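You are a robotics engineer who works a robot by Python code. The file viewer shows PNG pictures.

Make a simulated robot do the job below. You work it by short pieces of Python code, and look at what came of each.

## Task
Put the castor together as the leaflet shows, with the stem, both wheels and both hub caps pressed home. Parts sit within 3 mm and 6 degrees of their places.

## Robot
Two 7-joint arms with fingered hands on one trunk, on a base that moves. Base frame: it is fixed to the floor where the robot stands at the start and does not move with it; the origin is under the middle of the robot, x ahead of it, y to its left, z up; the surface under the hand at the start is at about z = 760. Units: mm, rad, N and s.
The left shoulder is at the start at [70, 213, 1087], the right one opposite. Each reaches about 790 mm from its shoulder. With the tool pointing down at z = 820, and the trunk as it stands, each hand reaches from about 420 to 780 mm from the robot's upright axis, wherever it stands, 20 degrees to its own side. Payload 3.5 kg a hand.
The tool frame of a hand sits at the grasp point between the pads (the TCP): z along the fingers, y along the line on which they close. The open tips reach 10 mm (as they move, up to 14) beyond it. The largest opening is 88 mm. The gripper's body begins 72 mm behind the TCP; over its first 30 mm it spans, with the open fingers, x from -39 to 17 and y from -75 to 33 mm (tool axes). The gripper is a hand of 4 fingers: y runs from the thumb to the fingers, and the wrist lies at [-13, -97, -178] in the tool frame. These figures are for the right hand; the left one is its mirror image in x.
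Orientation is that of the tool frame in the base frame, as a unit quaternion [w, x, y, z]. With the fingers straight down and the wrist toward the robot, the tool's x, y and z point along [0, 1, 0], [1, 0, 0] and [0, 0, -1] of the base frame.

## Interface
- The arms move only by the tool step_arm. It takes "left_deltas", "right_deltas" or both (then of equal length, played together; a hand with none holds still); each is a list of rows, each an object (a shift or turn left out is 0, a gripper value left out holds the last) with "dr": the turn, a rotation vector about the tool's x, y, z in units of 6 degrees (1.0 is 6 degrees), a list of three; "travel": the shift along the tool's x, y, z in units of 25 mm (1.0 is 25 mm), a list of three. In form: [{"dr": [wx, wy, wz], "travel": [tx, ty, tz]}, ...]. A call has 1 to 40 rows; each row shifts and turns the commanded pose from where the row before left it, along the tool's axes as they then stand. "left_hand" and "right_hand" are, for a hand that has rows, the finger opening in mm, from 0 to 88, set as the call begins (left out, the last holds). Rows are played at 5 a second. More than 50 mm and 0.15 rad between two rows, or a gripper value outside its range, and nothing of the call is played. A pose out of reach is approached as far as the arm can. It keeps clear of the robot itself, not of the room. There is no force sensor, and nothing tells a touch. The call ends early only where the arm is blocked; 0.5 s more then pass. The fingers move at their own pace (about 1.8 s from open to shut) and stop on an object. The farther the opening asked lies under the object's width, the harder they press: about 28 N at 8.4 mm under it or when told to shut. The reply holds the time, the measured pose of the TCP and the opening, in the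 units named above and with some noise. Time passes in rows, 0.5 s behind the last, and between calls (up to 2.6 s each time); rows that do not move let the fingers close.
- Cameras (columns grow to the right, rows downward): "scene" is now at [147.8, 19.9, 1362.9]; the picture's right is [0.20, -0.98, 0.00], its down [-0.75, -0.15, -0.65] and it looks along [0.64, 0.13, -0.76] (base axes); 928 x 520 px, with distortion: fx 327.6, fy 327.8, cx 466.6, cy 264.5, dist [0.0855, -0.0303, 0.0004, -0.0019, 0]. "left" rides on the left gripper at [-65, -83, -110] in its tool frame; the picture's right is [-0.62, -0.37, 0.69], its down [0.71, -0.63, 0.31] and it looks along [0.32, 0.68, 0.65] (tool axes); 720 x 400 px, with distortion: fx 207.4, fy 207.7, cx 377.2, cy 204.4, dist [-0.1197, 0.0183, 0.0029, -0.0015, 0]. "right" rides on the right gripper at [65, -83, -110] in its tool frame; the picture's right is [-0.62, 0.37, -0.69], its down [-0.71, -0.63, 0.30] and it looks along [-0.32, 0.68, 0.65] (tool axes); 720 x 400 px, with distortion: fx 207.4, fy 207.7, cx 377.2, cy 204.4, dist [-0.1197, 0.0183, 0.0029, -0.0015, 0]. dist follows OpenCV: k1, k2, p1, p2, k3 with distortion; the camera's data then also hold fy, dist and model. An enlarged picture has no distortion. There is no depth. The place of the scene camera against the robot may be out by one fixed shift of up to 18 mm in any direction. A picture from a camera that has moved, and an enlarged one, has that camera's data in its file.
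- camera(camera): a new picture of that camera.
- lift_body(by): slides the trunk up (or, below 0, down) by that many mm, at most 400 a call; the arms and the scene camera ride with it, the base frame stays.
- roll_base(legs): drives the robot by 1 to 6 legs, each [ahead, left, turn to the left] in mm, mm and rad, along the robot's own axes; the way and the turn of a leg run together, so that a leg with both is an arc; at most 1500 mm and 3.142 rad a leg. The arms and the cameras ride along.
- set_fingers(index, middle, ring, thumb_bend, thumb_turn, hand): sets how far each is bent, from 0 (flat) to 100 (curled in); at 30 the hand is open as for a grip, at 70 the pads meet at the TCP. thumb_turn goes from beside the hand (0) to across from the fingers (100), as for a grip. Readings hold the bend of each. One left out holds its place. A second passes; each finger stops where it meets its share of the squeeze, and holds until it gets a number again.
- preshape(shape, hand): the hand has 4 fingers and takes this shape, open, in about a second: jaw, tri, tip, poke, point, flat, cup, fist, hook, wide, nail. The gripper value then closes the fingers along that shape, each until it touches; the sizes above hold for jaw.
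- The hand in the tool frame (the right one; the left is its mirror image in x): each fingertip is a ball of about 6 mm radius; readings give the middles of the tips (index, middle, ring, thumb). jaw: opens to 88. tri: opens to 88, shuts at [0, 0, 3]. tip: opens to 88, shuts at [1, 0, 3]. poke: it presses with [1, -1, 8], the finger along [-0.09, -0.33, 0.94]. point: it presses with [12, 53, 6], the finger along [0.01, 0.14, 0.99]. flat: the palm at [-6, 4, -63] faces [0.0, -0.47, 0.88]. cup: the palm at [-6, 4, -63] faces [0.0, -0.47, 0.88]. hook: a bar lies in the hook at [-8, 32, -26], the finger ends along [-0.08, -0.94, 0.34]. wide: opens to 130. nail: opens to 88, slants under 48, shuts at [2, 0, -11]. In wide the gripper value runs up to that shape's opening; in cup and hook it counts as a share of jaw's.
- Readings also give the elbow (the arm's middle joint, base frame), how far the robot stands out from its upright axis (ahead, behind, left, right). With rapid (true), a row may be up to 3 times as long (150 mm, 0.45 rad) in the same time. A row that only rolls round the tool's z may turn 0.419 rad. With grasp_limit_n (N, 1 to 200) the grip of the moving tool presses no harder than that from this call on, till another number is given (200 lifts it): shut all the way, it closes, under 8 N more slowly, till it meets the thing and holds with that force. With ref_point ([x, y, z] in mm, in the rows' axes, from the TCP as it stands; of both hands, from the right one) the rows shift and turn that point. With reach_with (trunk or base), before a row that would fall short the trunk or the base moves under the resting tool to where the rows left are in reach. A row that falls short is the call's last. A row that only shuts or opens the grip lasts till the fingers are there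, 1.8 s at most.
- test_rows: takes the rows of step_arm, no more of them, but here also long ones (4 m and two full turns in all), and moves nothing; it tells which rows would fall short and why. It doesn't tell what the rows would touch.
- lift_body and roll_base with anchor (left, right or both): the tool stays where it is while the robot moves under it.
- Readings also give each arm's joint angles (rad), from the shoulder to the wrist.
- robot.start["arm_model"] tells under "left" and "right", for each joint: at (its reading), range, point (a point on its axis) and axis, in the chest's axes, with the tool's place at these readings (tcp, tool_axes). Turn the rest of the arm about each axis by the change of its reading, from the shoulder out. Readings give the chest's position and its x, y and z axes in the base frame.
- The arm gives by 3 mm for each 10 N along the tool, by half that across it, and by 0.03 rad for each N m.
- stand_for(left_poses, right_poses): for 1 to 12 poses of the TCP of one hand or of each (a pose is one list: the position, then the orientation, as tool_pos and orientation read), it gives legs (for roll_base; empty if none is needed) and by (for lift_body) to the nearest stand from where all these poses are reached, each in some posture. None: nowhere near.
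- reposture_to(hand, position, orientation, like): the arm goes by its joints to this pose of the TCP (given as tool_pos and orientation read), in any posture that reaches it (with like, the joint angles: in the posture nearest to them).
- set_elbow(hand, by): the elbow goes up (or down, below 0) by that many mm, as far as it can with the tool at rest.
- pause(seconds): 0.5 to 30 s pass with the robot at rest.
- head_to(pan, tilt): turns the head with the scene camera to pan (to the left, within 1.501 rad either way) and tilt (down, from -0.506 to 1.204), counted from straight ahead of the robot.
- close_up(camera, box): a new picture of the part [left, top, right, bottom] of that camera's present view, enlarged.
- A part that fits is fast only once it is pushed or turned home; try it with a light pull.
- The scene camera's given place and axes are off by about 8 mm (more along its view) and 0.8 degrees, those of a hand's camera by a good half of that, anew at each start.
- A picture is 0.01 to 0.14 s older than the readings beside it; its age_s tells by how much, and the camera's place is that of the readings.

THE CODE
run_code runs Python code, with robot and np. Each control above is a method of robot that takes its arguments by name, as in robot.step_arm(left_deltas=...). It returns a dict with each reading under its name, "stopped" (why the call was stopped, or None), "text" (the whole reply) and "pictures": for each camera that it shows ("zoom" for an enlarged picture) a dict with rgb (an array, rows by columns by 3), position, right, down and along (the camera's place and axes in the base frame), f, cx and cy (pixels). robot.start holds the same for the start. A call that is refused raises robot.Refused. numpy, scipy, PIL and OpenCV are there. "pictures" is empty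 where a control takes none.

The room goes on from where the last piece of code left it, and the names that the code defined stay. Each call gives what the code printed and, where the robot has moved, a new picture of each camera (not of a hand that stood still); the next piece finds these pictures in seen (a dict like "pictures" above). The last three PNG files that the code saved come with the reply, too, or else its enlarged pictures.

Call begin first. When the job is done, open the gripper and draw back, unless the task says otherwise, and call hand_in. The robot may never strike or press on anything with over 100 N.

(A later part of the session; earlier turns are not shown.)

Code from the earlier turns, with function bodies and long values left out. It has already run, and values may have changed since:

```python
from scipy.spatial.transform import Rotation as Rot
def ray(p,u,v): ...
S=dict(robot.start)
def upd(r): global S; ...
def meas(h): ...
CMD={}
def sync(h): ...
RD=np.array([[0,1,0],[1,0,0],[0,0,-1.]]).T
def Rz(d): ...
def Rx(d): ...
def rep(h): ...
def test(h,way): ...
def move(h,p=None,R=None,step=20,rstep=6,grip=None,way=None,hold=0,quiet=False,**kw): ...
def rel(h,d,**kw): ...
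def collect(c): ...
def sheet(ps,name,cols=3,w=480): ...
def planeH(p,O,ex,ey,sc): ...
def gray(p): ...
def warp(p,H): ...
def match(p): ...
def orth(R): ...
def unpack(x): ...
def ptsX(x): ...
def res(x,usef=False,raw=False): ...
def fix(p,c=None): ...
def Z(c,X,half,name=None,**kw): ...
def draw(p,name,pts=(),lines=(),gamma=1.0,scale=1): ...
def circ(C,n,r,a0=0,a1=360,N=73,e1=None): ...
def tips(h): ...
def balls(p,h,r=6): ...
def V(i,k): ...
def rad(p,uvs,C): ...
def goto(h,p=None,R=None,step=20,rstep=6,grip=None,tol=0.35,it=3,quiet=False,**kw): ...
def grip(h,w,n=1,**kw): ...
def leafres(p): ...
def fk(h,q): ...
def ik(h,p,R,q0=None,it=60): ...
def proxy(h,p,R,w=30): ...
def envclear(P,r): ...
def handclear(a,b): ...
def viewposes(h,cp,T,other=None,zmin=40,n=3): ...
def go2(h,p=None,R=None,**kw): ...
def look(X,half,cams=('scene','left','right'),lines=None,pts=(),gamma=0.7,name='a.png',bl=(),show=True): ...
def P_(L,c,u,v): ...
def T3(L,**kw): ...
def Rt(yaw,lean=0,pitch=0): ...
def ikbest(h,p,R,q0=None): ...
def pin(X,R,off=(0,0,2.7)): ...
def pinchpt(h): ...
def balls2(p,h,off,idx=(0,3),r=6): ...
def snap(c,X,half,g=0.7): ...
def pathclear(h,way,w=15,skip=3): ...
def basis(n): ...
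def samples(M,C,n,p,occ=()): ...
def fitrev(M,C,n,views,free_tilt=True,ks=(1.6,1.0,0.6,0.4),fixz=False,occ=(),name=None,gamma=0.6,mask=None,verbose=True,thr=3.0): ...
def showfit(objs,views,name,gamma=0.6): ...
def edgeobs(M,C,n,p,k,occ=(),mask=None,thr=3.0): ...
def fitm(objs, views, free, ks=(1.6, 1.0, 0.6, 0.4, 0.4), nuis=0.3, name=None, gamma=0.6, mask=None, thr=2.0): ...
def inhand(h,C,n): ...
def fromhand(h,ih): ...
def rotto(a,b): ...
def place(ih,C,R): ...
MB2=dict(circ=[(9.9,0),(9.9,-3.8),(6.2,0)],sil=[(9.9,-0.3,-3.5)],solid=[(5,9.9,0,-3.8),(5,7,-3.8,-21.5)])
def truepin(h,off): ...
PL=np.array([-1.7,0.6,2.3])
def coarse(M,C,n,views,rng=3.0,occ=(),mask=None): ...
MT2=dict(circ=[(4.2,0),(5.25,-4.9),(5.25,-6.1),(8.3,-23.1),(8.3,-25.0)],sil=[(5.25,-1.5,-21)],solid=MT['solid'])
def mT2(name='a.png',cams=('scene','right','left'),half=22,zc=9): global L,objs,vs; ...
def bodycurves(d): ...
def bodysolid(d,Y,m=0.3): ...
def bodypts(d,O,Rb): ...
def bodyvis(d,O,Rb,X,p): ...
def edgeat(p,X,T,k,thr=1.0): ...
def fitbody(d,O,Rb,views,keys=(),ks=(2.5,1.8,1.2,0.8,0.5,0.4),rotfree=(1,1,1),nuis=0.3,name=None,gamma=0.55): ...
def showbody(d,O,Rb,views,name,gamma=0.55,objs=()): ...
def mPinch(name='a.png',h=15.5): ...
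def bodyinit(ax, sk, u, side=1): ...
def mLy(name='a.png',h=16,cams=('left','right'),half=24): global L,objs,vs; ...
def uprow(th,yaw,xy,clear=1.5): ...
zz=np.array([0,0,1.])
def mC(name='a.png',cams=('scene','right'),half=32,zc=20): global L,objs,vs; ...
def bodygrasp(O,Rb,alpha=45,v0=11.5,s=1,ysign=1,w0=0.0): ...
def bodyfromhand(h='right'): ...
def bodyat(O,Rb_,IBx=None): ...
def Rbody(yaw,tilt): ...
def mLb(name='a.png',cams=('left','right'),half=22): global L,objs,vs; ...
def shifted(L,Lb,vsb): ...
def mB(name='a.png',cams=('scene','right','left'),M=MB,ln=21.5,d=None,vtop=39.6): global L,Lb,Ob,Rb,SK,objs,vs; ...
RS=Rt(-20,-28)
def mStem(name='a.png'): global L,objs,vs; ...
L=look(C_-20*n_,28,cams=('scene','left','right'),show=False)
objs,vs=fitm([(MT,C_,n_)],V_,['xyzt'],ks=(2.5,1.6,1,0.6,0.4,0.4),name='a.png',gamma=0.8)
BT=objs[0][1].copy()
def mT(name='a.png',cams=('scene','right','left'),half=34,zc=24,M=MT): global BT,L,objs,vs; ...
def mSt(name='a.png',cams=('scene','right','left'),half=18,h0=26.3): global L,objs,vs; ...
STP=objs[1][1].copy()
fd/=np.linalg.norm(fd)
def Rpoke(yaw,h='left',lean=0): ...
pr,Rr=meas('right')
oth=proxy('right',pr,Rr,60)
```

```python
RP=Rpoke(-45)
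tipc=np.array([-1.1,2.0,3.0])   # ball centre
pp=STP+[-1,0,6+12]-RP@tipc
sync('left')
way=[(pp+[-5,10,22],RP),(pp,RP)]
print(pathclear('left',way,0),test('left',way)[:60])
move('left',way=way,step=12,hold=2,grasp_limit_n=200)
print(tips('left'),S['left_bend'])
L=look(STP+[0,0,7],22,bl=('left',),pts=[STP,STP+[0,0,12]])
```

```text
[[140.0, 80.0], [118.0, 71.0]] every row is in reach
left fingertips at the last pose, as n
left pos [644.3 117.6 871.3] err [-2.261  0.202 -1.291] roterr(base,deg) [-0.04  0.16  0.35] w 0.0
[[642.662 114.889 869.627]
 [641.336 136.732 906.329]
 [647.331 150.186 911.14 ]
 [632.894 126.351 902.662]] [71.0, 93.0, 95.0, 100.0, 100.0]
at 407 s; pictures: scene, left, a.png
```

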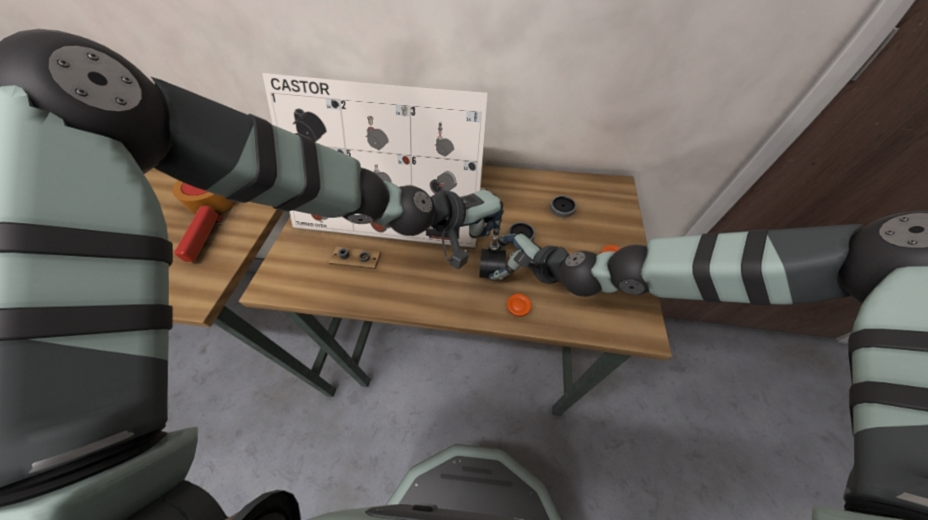

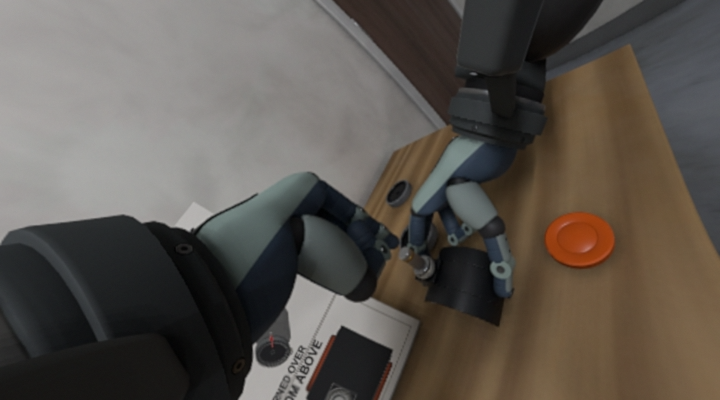

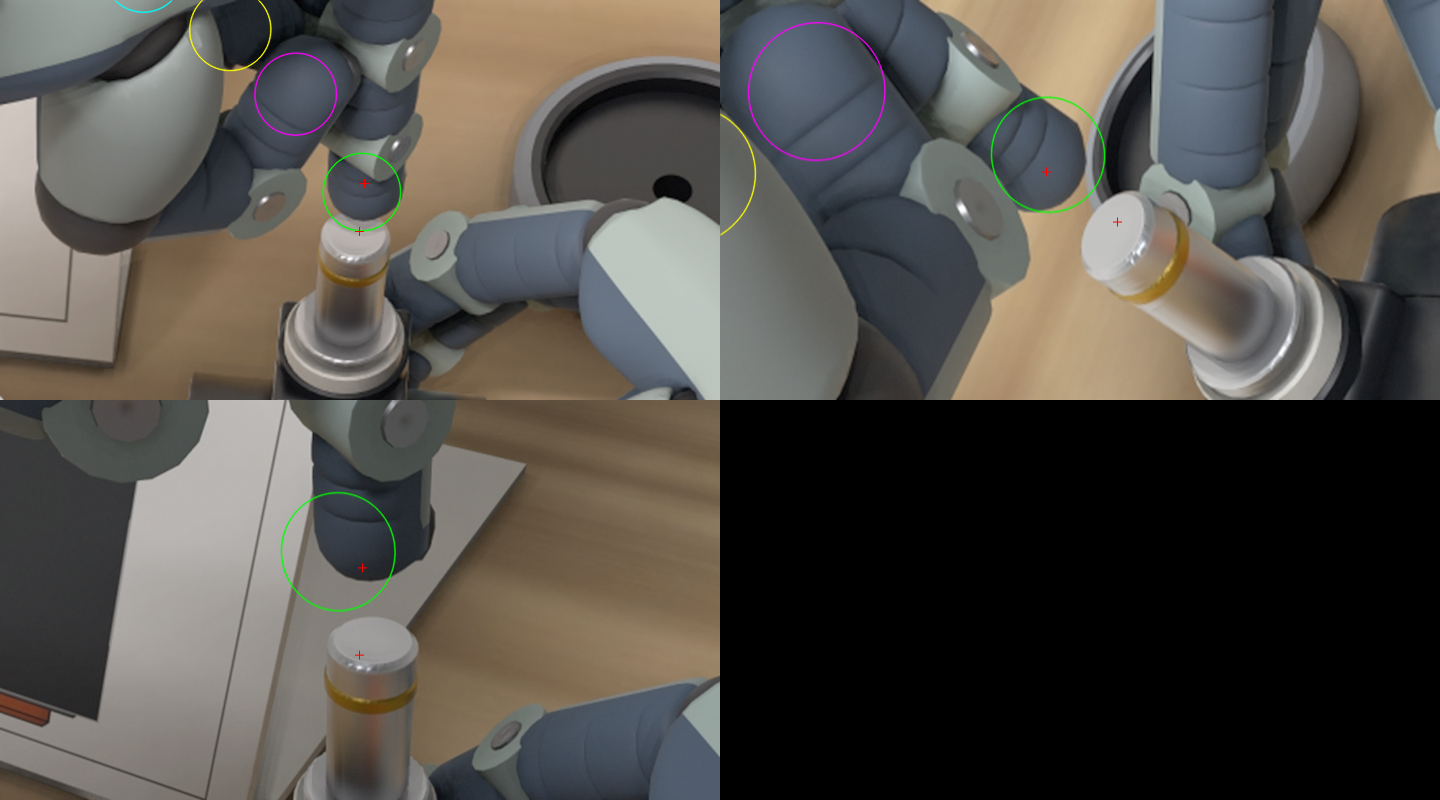

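```python
def relv(L,A,B,XB):
    # offset of A from B (3D) from pixel pairs in each view; XB approx. place of B
    M=np.zeros((3,3));b=np.zeros(3)
    for c in A:
        p=dict(L[c]);ua=np.array(A[c],float)%[720,400];ub=np.array(B[c],float)%[720,400]
        o,d=ray(p,*ub);P=np.eye(3)-np.outer(d,d);sh=P@(XB-o)
        o,d=ray(p,*ua);o=o+sh;P=np.eye(3)-np.outer(d,d);M+=P;b+=P@o
    X=np.linalg.solve(M,b);return X-XB
print(relv(L,dict(scene=(363,185),left=(1031,158),right=(369,524)),dict(scene=(356,233),left=(1114,229),right=(373,641)),STP))
```

```text
[-3.843 -0.122 17.259]
at 407 s; pictures: none, as the robot has not moved
```

```python
rel('left',[2.6,0,-9],step=5,hold=1)
L=look(STP+[0,0,2],20,pts=[STP])
```

```text
left pos [646.8 118.3 863.9] err [-2.361  0.902  0.309] roterr(base,deg) [0.01 0.04 0.26] w 0.0
at 408 s; pictures: scene, left, a.png
```

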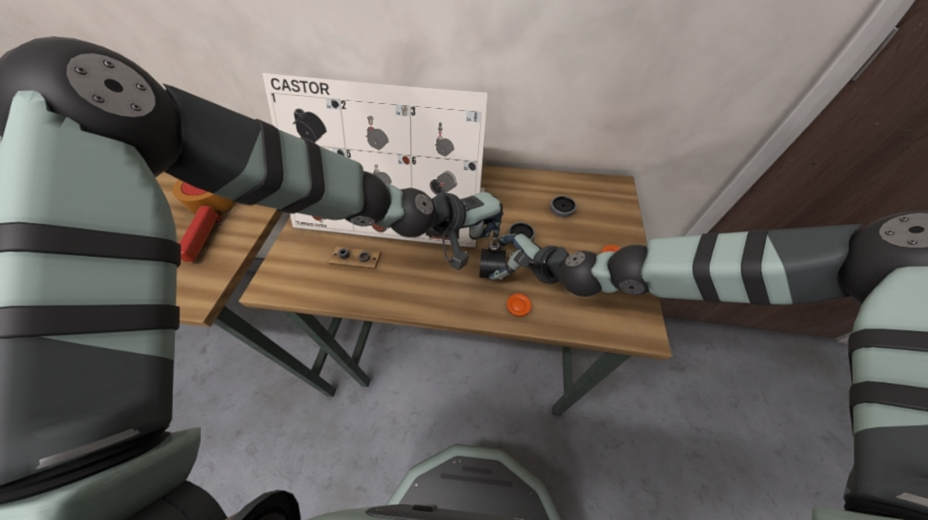

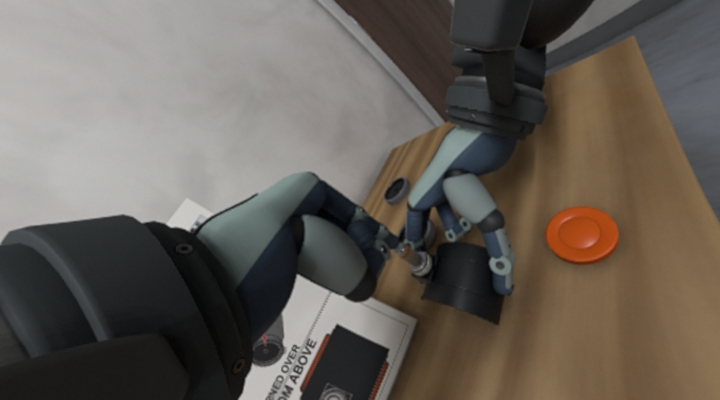

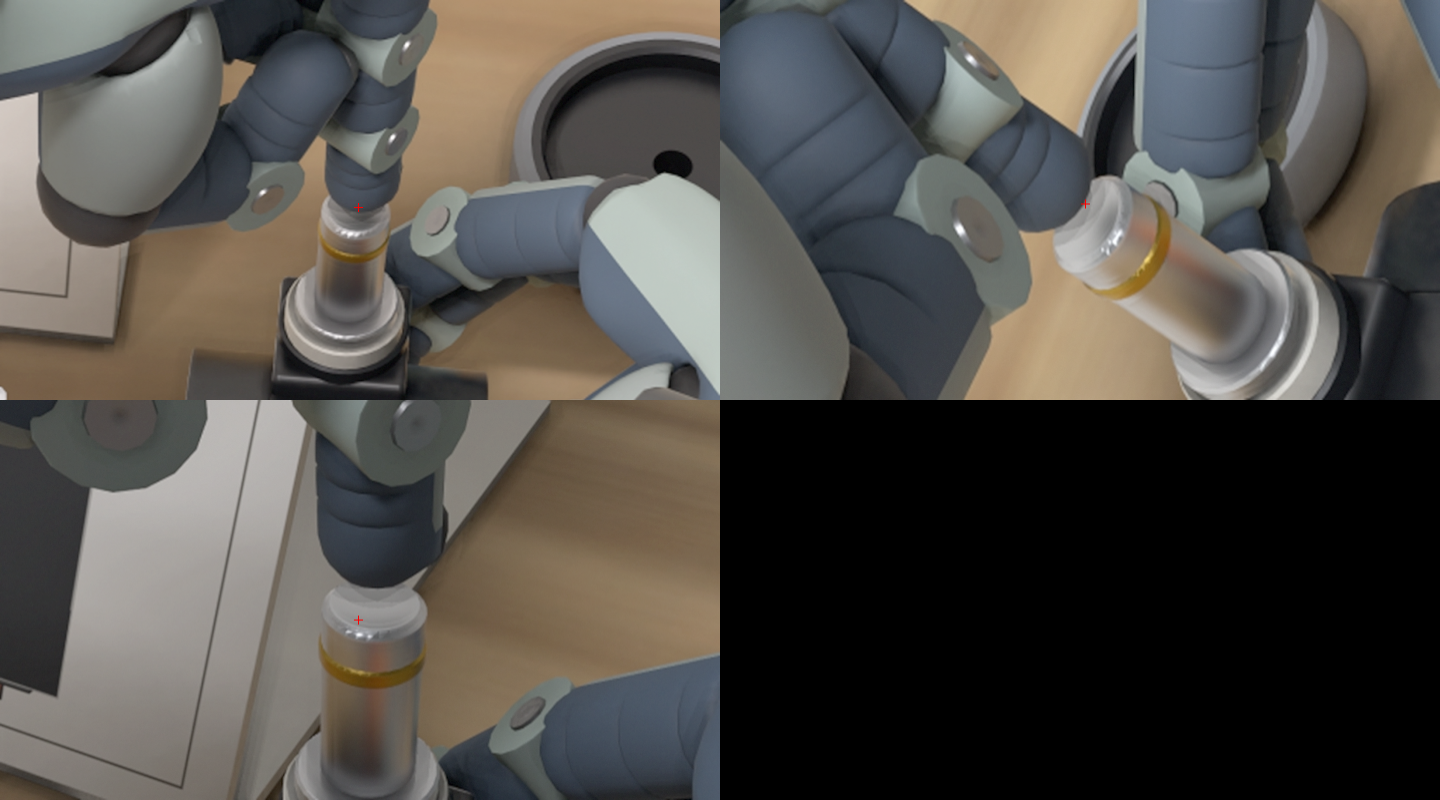

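```python
z_touch=CMD['left'][0][2]-3.5
rel('left',[-0.2,0,-7],step=2,hold=1)
print(S['left_fingertips'],S['left_bend']);rep('right')
L=look(BT+[0,0,14],30)
```

```text
left pos [646.8 116.5 860.2] err [-2.161 -0.898  3.609] roterr(base,deg) [-0.33 -0.09  0.3 ] w 0.0
[[-1.7, 0.3, 2.0], [8.0, -3.0, -39.1], [21.2, -6.1, -46.6], [-4.9, -3.2, -34.0]] [71.0, 93.0, 95.0, 100.0, 100.0]
right pos [626.1 113.5 796.8] err [-0.265 -1.021  0.966] roterr(base,deg) [ 0.09  0.22 -0.01] w 57.9
at 409 s; pictures: scene, left, a.png
```

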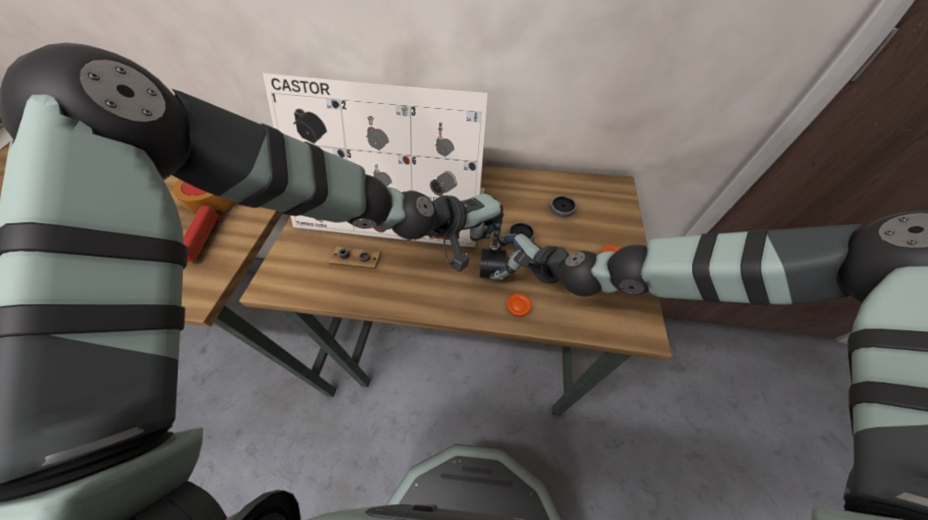

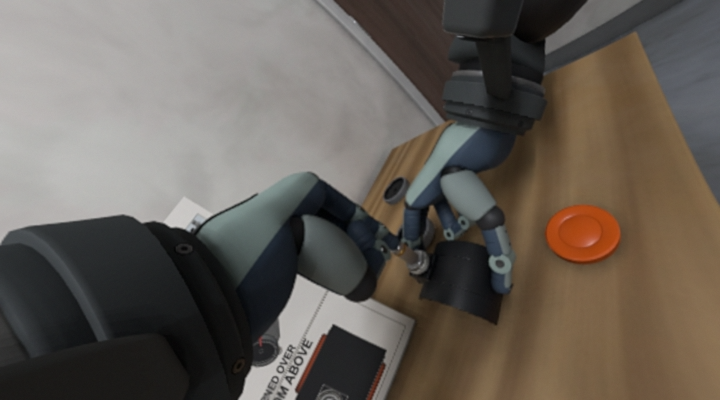

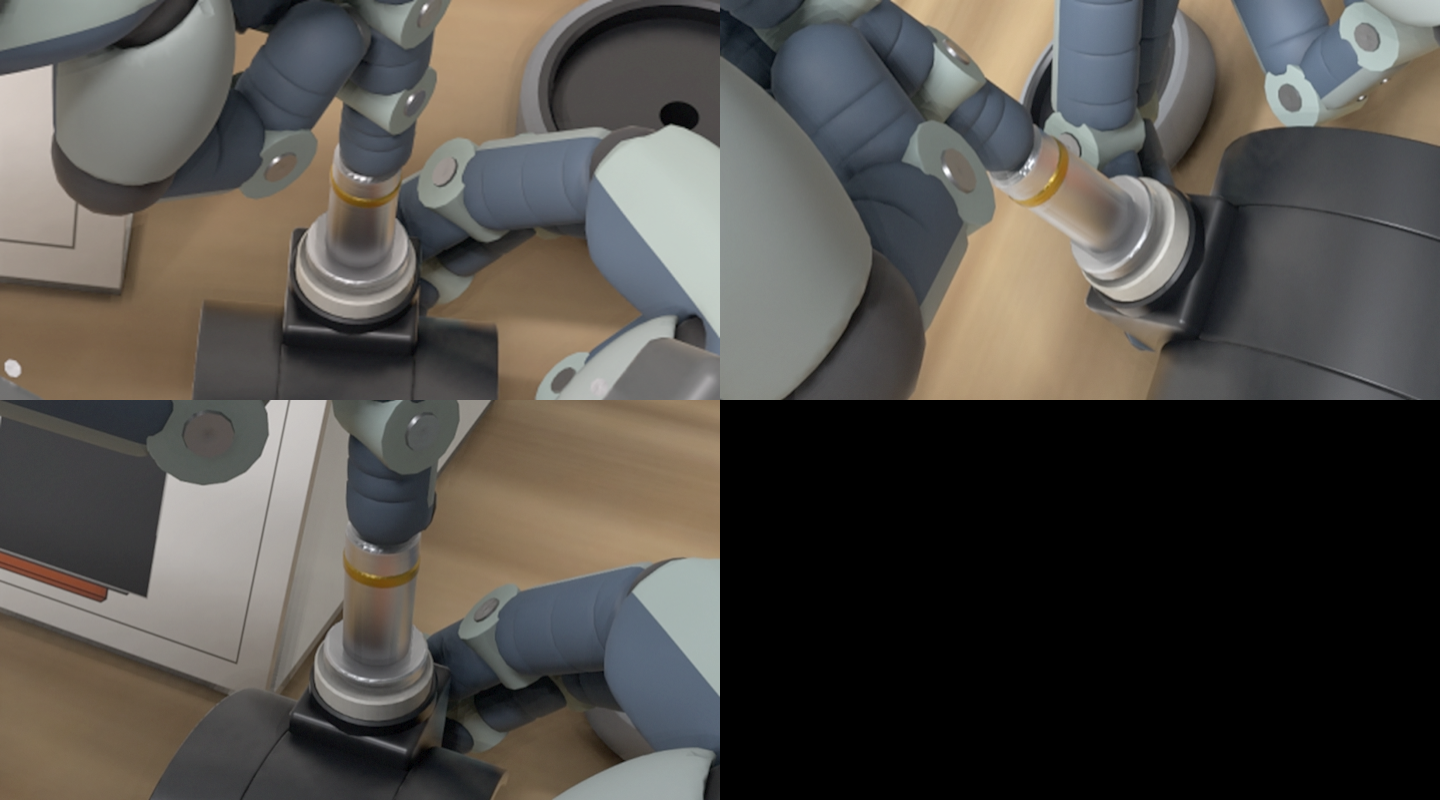

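```python
rel('left',[-0.5,0.7,-4],step=1.5,hold=1)
print(S['left_fingertips'],S['left_bend']);rep('right')
L=look(BT+[0,0,14],30)
```

```text
left pos [646.3 118.  858.4] err [-2.161 -0.098  5.809] roterr(base,deg) [-0.55 -0.43  0.33] w 0.0
[[-1.5, 1.1, 2.7], [8.0, -3.0, -39.1], [21.2, -6.1, -46.6], [-4.9, -3.2, -34.0]] [71.0, 93.0, 95.0, 100.0, 100.0]
right pos [625.9 113.6 796.9] err [-0.465 -0.921  1.066] roterr(base,deg) [ 0.12  0.11 -0.15] w 57.3
at 410 s; pictures: scene, a.png
```

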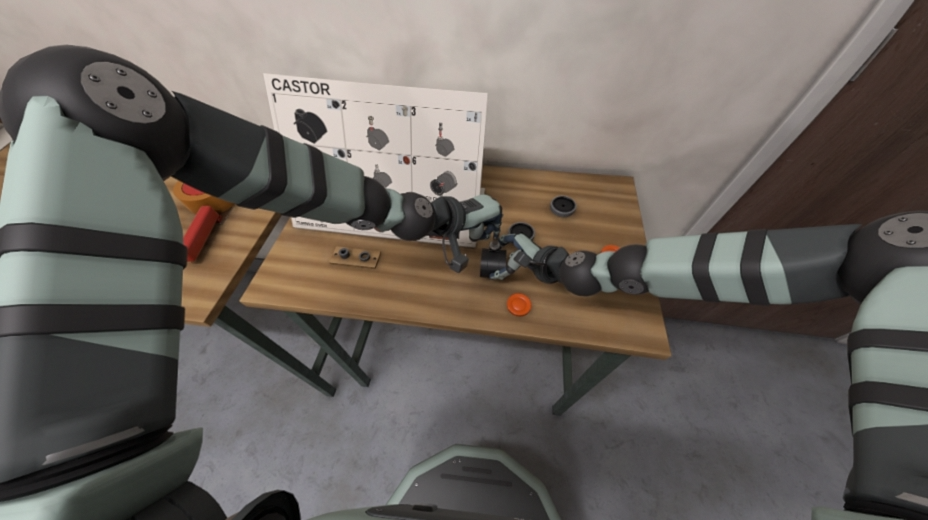

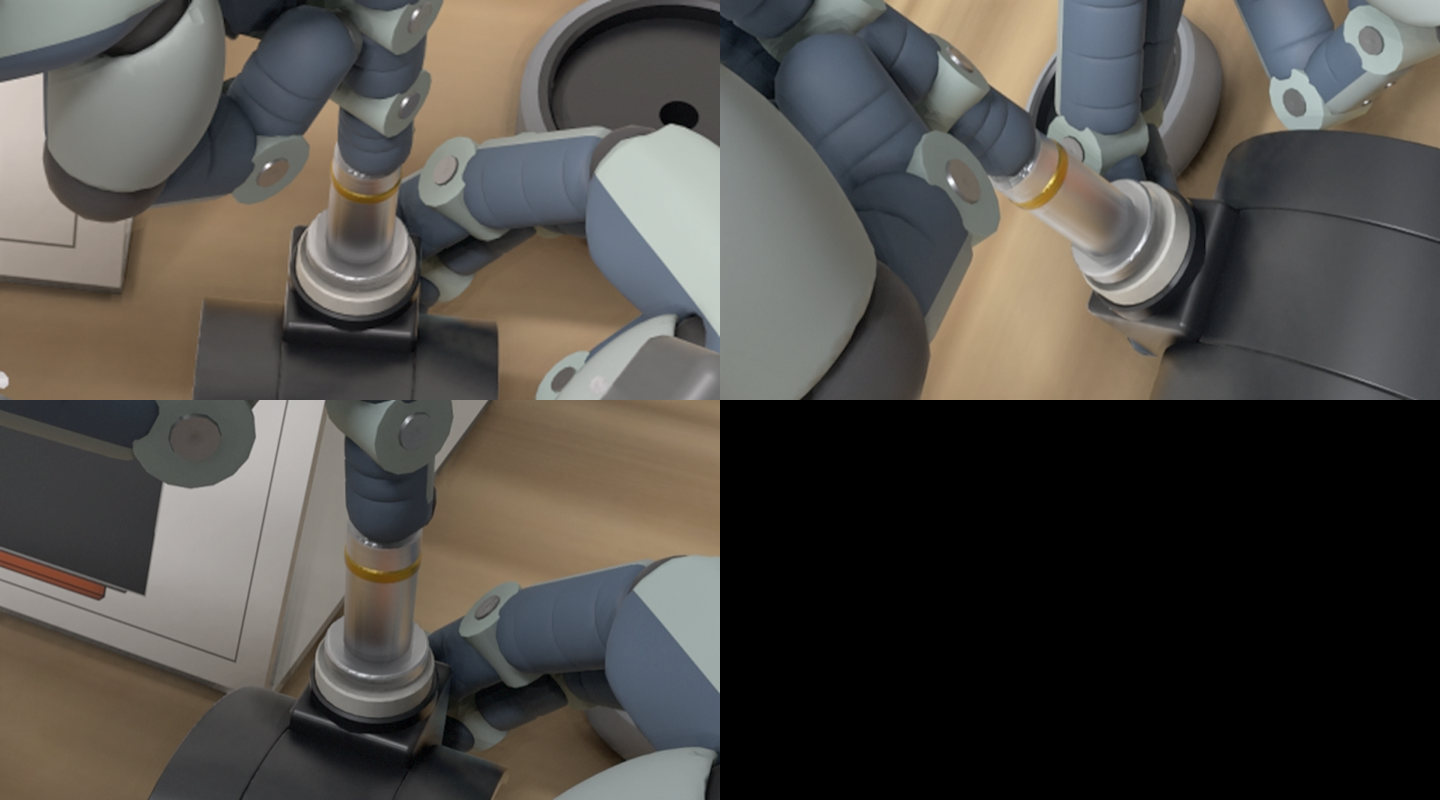

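```python
rel('left',[-0.9,0.6,-4.5],step=1.5,hold=2)
print(S['left_fingertips'],S['left_bend']);rep('right')
L=look(BT+[0,0,14],30)
```

```text
left pos [648.3 119.  859.4] err [ 0.739  0.302 11.309] roterr(base,deg) [-0.95 -0.71  0.38] w 0.0
[[-2.1, -1.7, 1.9], [8.0, -3.0, -39.1], [21.2, -6.1, -46.6], [-4.9, -3.2, -34.0]] [71.0, 93.0, 95.0, 100.0, 100.0]
right pos [626.2 113.7 796.6] err [-0.165 -0.821  0.766] roterr(base,deg) [ 0.01  0.15 -0.04] w 57.3
at 412 s; pictures: scene, a.png
```

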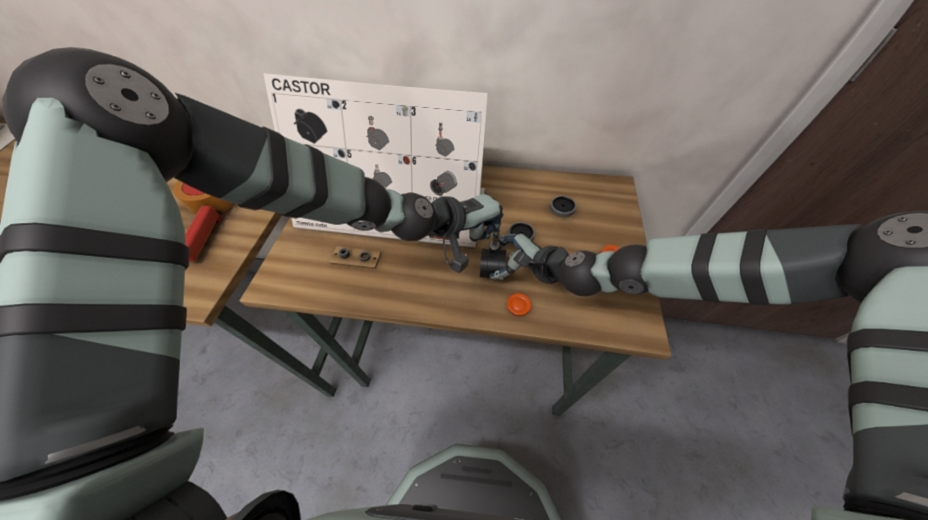

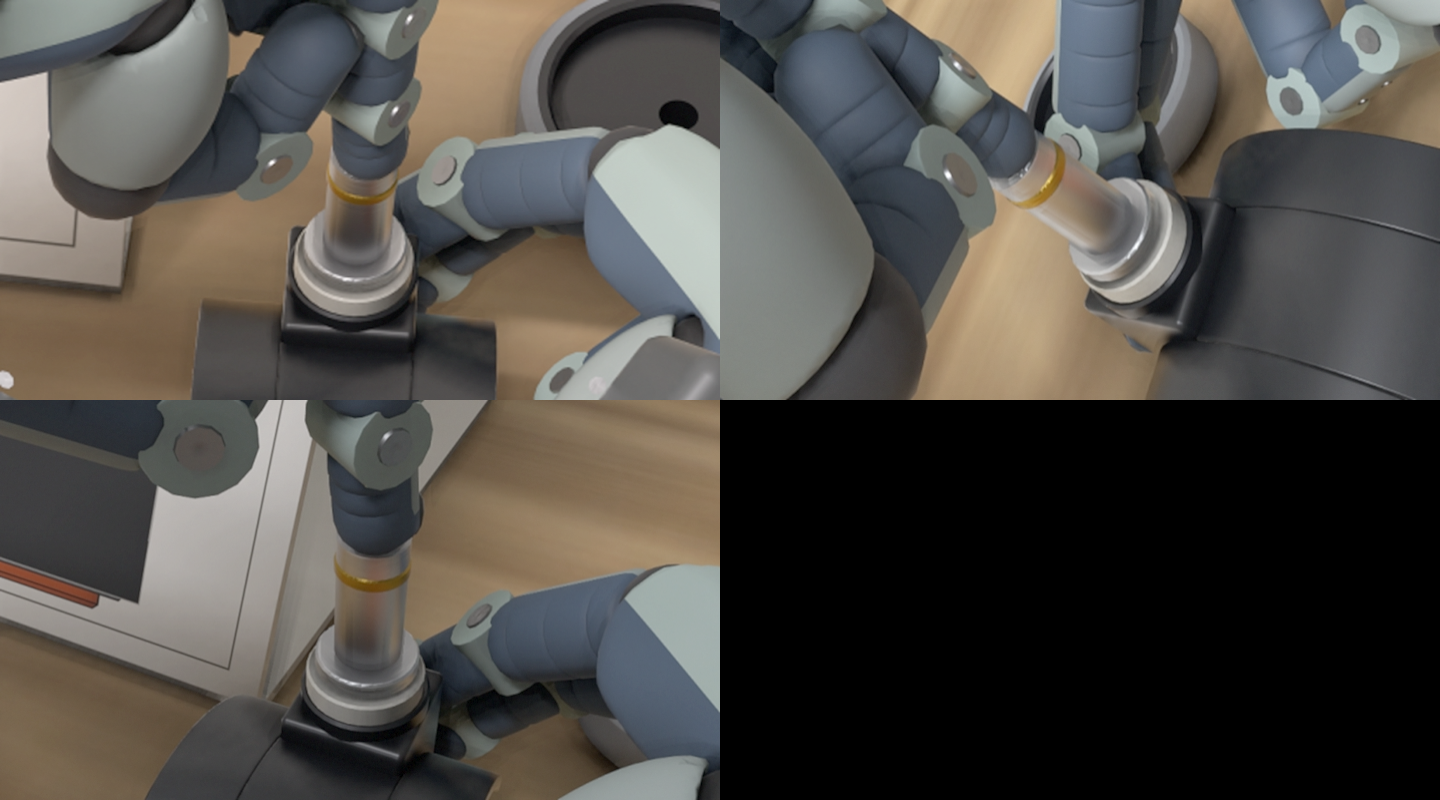

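```python
rel('left',[1.2,-1.2,11],step=3)
rel('left',[-3,5,25],step=10)
mSt()
L1s=look(BT+[0,0,2],12,name='b.png',gamma=0.8)
```

```text
left pos [647.6 117.4 859.4] err [-1.161 -0.098  0.309] roterr(base,deg) [-0.1  -0.    0.26] w 0.0
left pos [644.4 123.7 882.2] err [-1.361  1.202 -1.891] roterr(base,deg) [0.01 0.04 0.26] w 0.0
 obj 0 C [648.3  114.97 827.23] n [-0. -0.  1.] inl ['71/72', '67/69', '65/69']
 obj 1 C [649.17 114.95 852.51] n [-0.009 -0.002  1.   ] inl ['87/147', '101/147', '91/147']
 view shifts [[0.0, 0.0, 0.0], [-0.2, 0.3, 0.2], [0.1, -0.3, -0.2]]
top-bushing [ 0.87 -0.03 25.28]
at 414 s; pictures: scene, left, a.png, b.png
```

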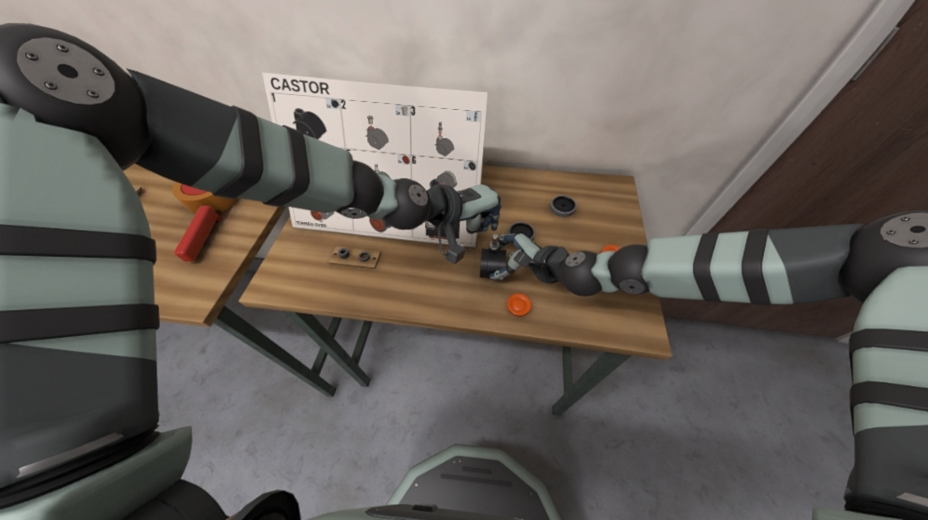

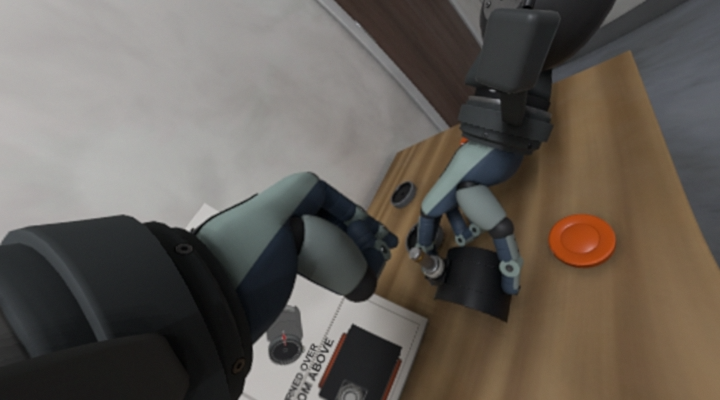

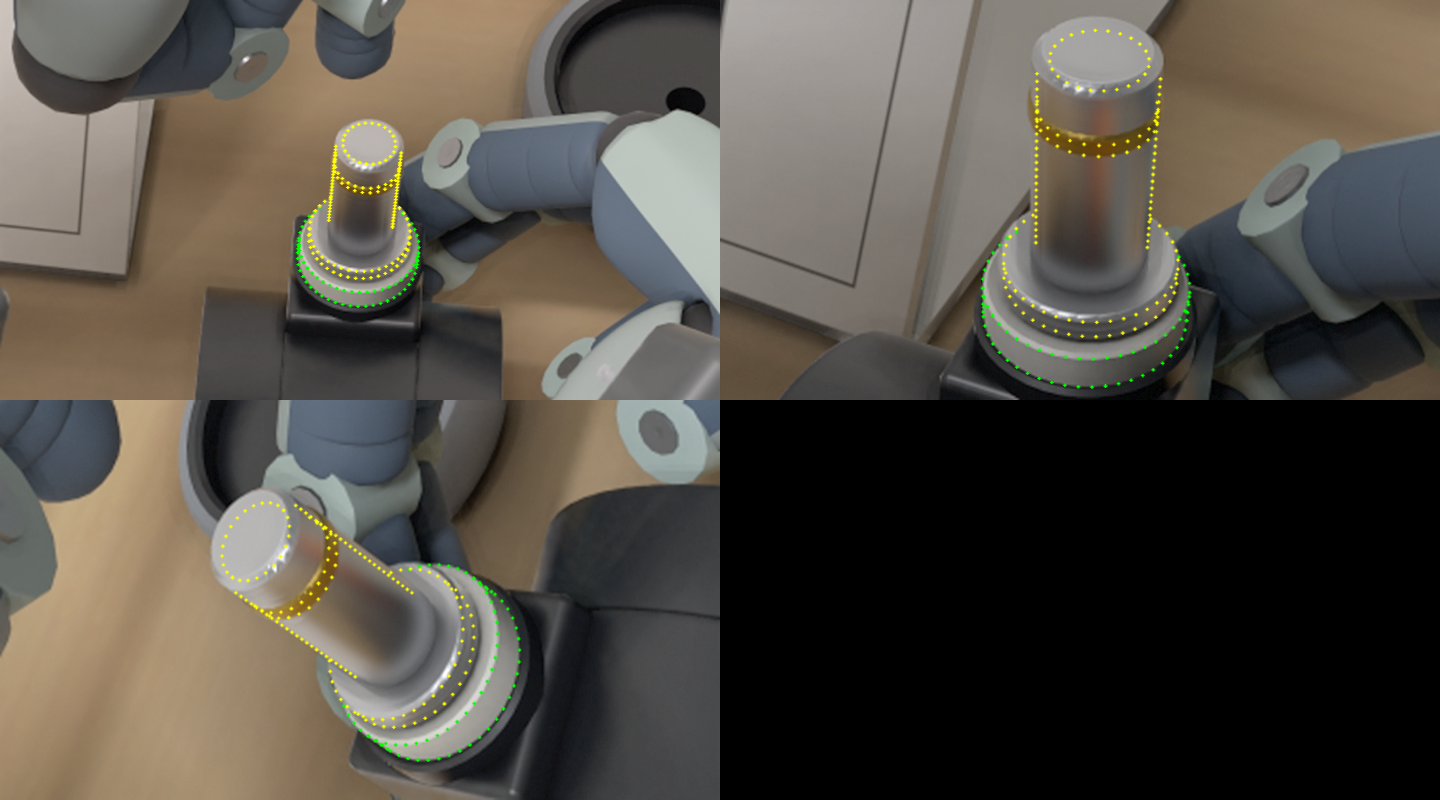

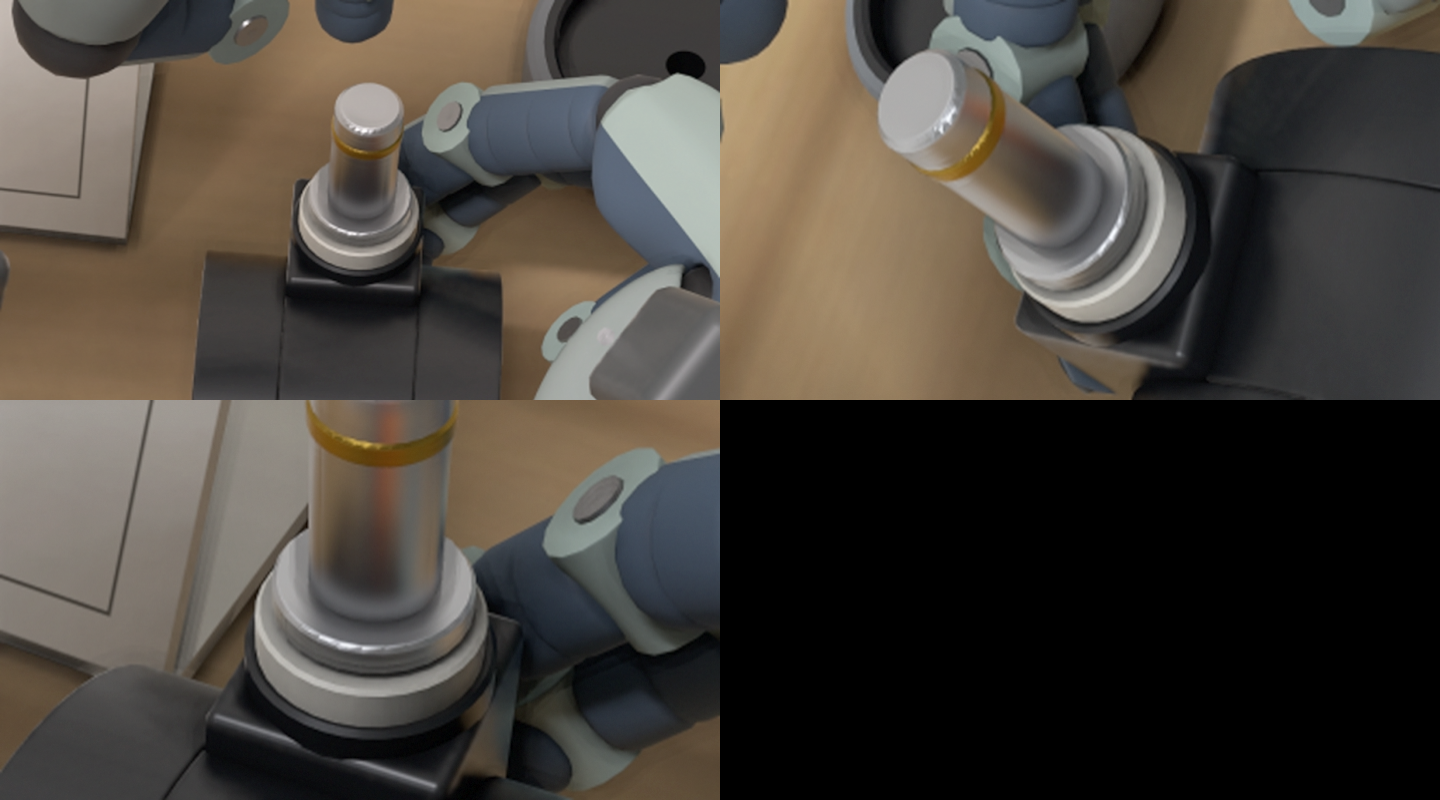

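```python
ST=np.array([649.2,114.7,852.3]);G=ST-[0,0,12]
rel('left',[-6,15,15])
upd(robot.preshape(shape='tip',hand='left'))
sync('left')
pg=pin(G,RS,PL)
move('left',way=[(pg+[0,15,45],RS)],grip=30,grasp_limit_n=3)
move('left',way=[(pg+[0,5,20],RS),(pg+[0,0,2],RS)],step=8,hold=2)
def mStem(name='a.png',M=MT2,dz=12):
    global objs,vs,L
    L=look(G,22,cams=('scene','left','right'),show=False)
    V_=list(L.values())
    for p in V_:
        B_=coarse(M,ST,zz,[p],3.5); p['position']=p['position']-(B_-ST)
    shl=V_[1]['position'].copy()
    objs,vs=fitm([(M,ST,[0,0,1])],V_,['xyz'],name=name,gamma=0.8,nuis=0.1)
    L2=look(G,22,cams=('left',),show=False)
    shl=vs[1]['position']-L2['left']['position']
    eb=objs[0][1]-dz*objs[0][2]-shl-truepin('left',PL)
    e=meas('left')[1].T@eb;print('stem - pinch tool',e,'base',eb,'shl',shl);return eb
e=mStem()
```

```text
left pos [637.7 138.6 896.3] err [-2.061  1.102 -2.791] roterr(base,deg) [0.01 0.04 0.26] w 0.0
left pos [650.8 131.7 889.7] err [ 1.281 -0.63   3.167] roterr(base,deg) [-0.2  -0.03 -0.14] w 32.4
left pos [651.6 118.9 845.2] err [2.081 1.57  1.667] roterr(base,deg) [-0.2  -0.03 -0.14] w 31.6
 obj 0 C [646.  114.7 855.9] n [-0. -0.  1.] inl ['82/147', '91/142', '119/157']
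 view shifts [[0.0, -0.2, 0.0], [-0.6, -0.8, -0.5], [0.6, 1.0, 0.5]]
stem - pinch tool [-1.163 -4.111  0.121] base [-4.233  0.4    0.436] shl [-1.039 -1.963 -0.509]
at 420 s; pictures: scene, left, a.png
```

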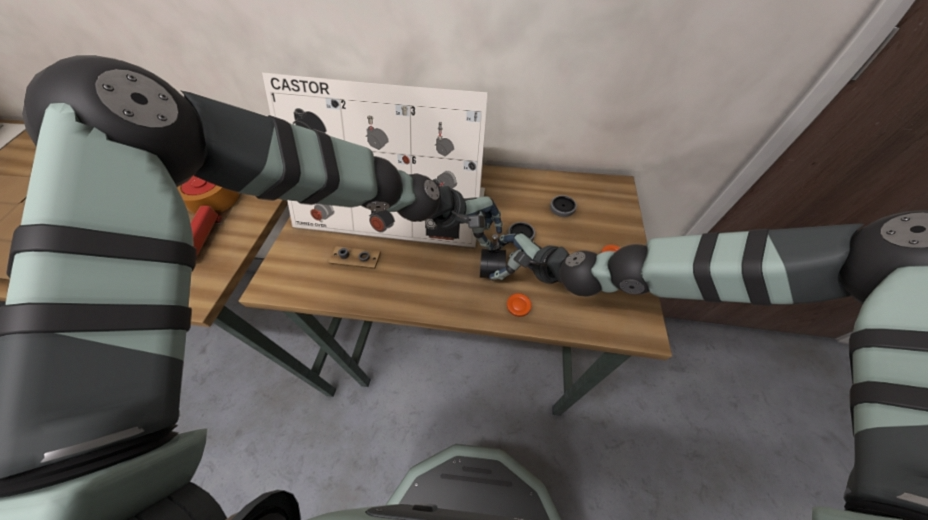

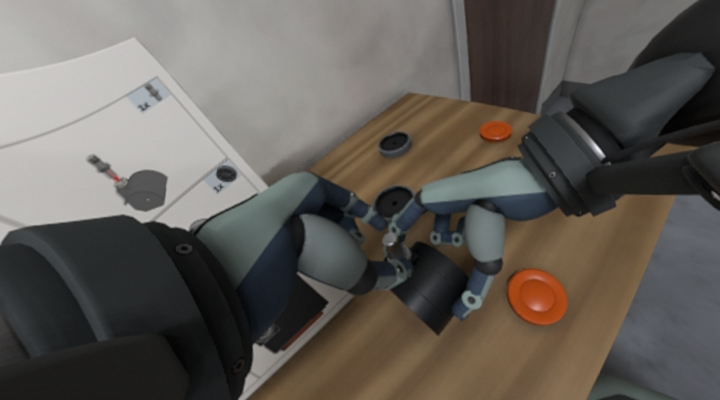

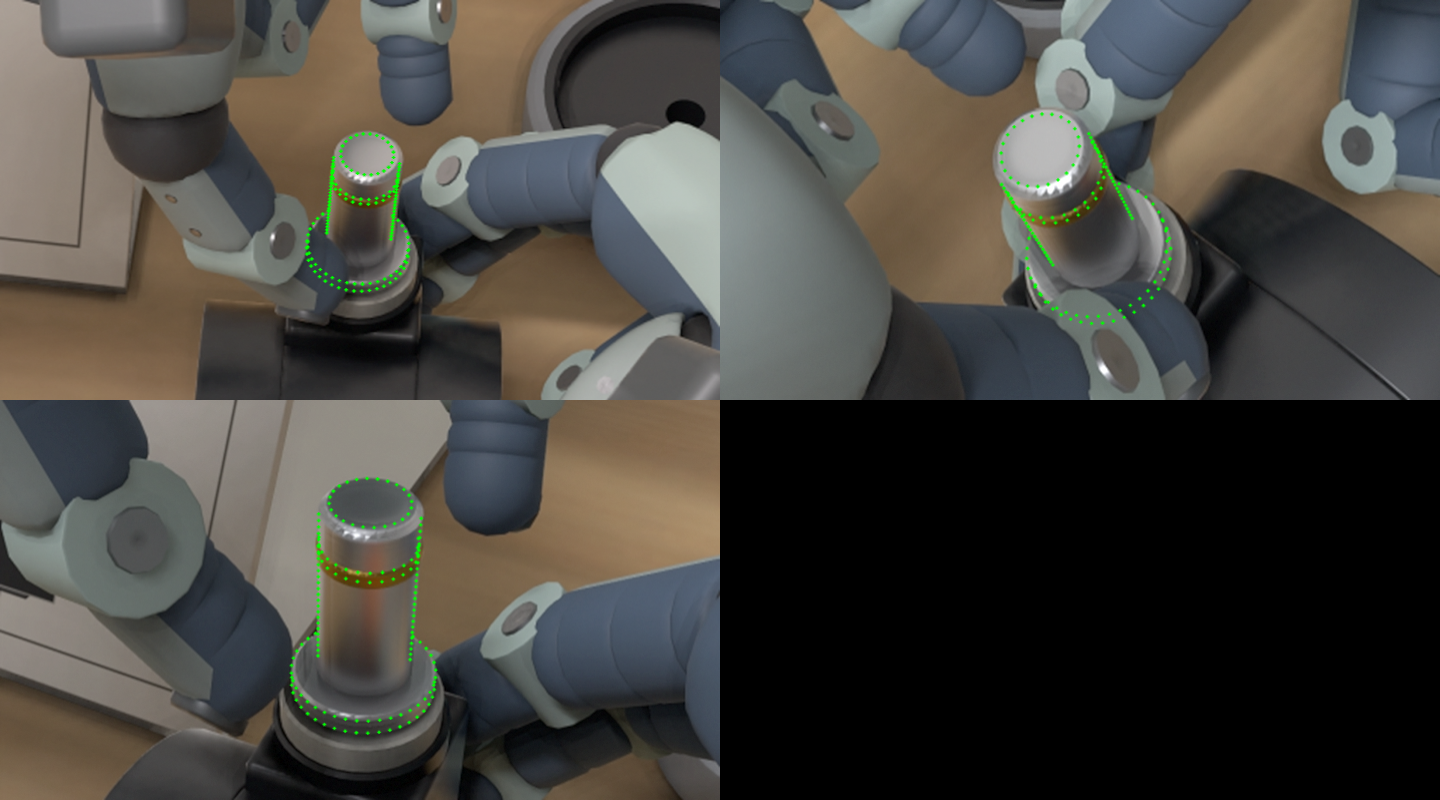

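```python
rel('left',[-1.4,0,-2],hold=1)
grip('left',17,3)
L=look(G,20,pts=[G])
```

```text
left pos [649.5 116.2 842.1] err [ 1.381 -1.13   0.567] roterr(base,deg) [-0.29 -0.1  -0.11] w 31.6
left w 18.9 [[0.6, 15.2, 3.2], [6.6, -2.6, -39.1], [21.2, -5.4, -46.9], [0.4, -15.9, 2.5]] [62.0, 93.0, 95.0, 61.0, 100.0]
at 422 s; pictures: scene, left, a.png
```

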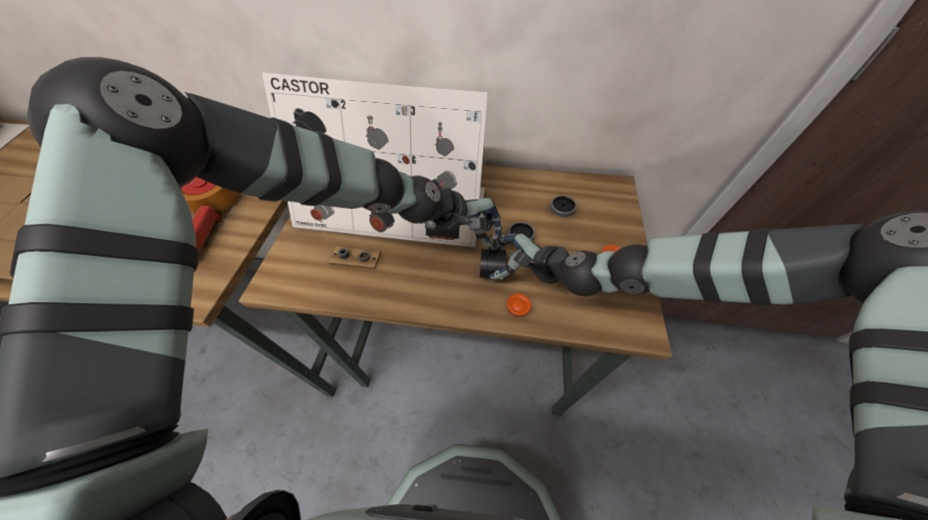

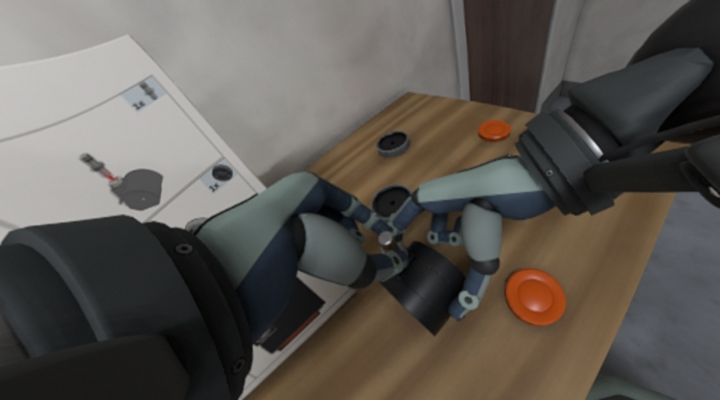

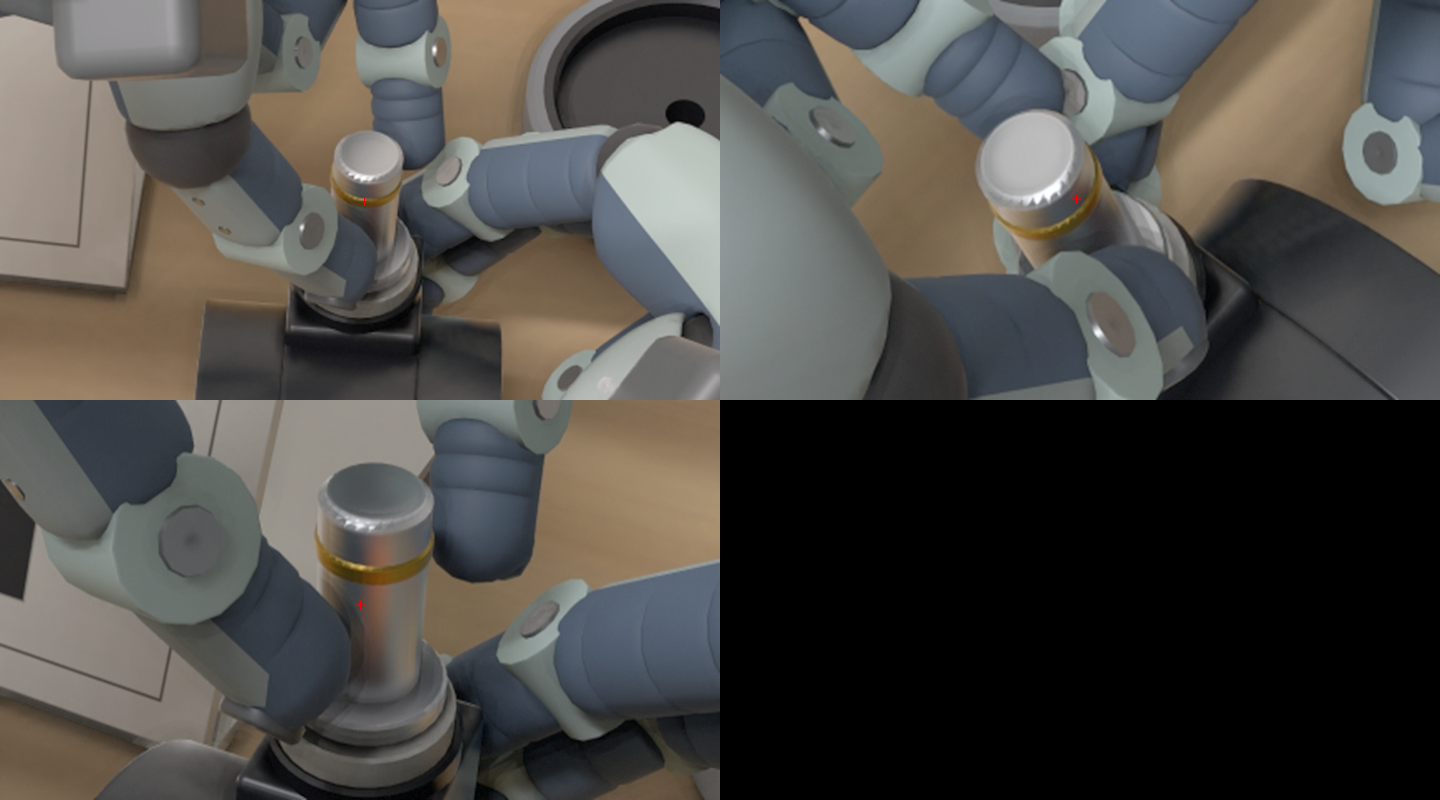

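```python
rel('left',[-0.3,1.6,0],hold=1)
grip('left',0,6,grasp_limit_n=3)
L=look(BT+[0,0,8],24,name='b.png')
rel('left',[0,0,5],step=1.5,hold=1)
rep('right')
L=look(BT+[0,0,8],24)
```

```text
left pos [648.4 118.6 843.6] err [ 0.581 -0.33   2.067] roterr(base,deg) [-0.2  -0.03 -0.14] w 19.0
left w 5.7 [[-1.1, 8.8, 4.8], [7.0, -3.6, -43.6], [20.9, -4.9, -50.2], [-0.3, -10.4, 3.1]] [66.0, 97.0, 98.0, 67.0, 100.0]
left pos [647.5 118.5 848.1] err [-0.319 -0.43   1.567] roterr(base,deg) [-0.2  -0.03 -0.14] w 6.7
right pos [626.3 113.9 795.8] err [-0.065 -0.621 -0.034] roterr(base,deg) [ 0.17 -0.06  0.04] w 58.6
at 425 s; pictures: scene, left, b.png, a.png
```

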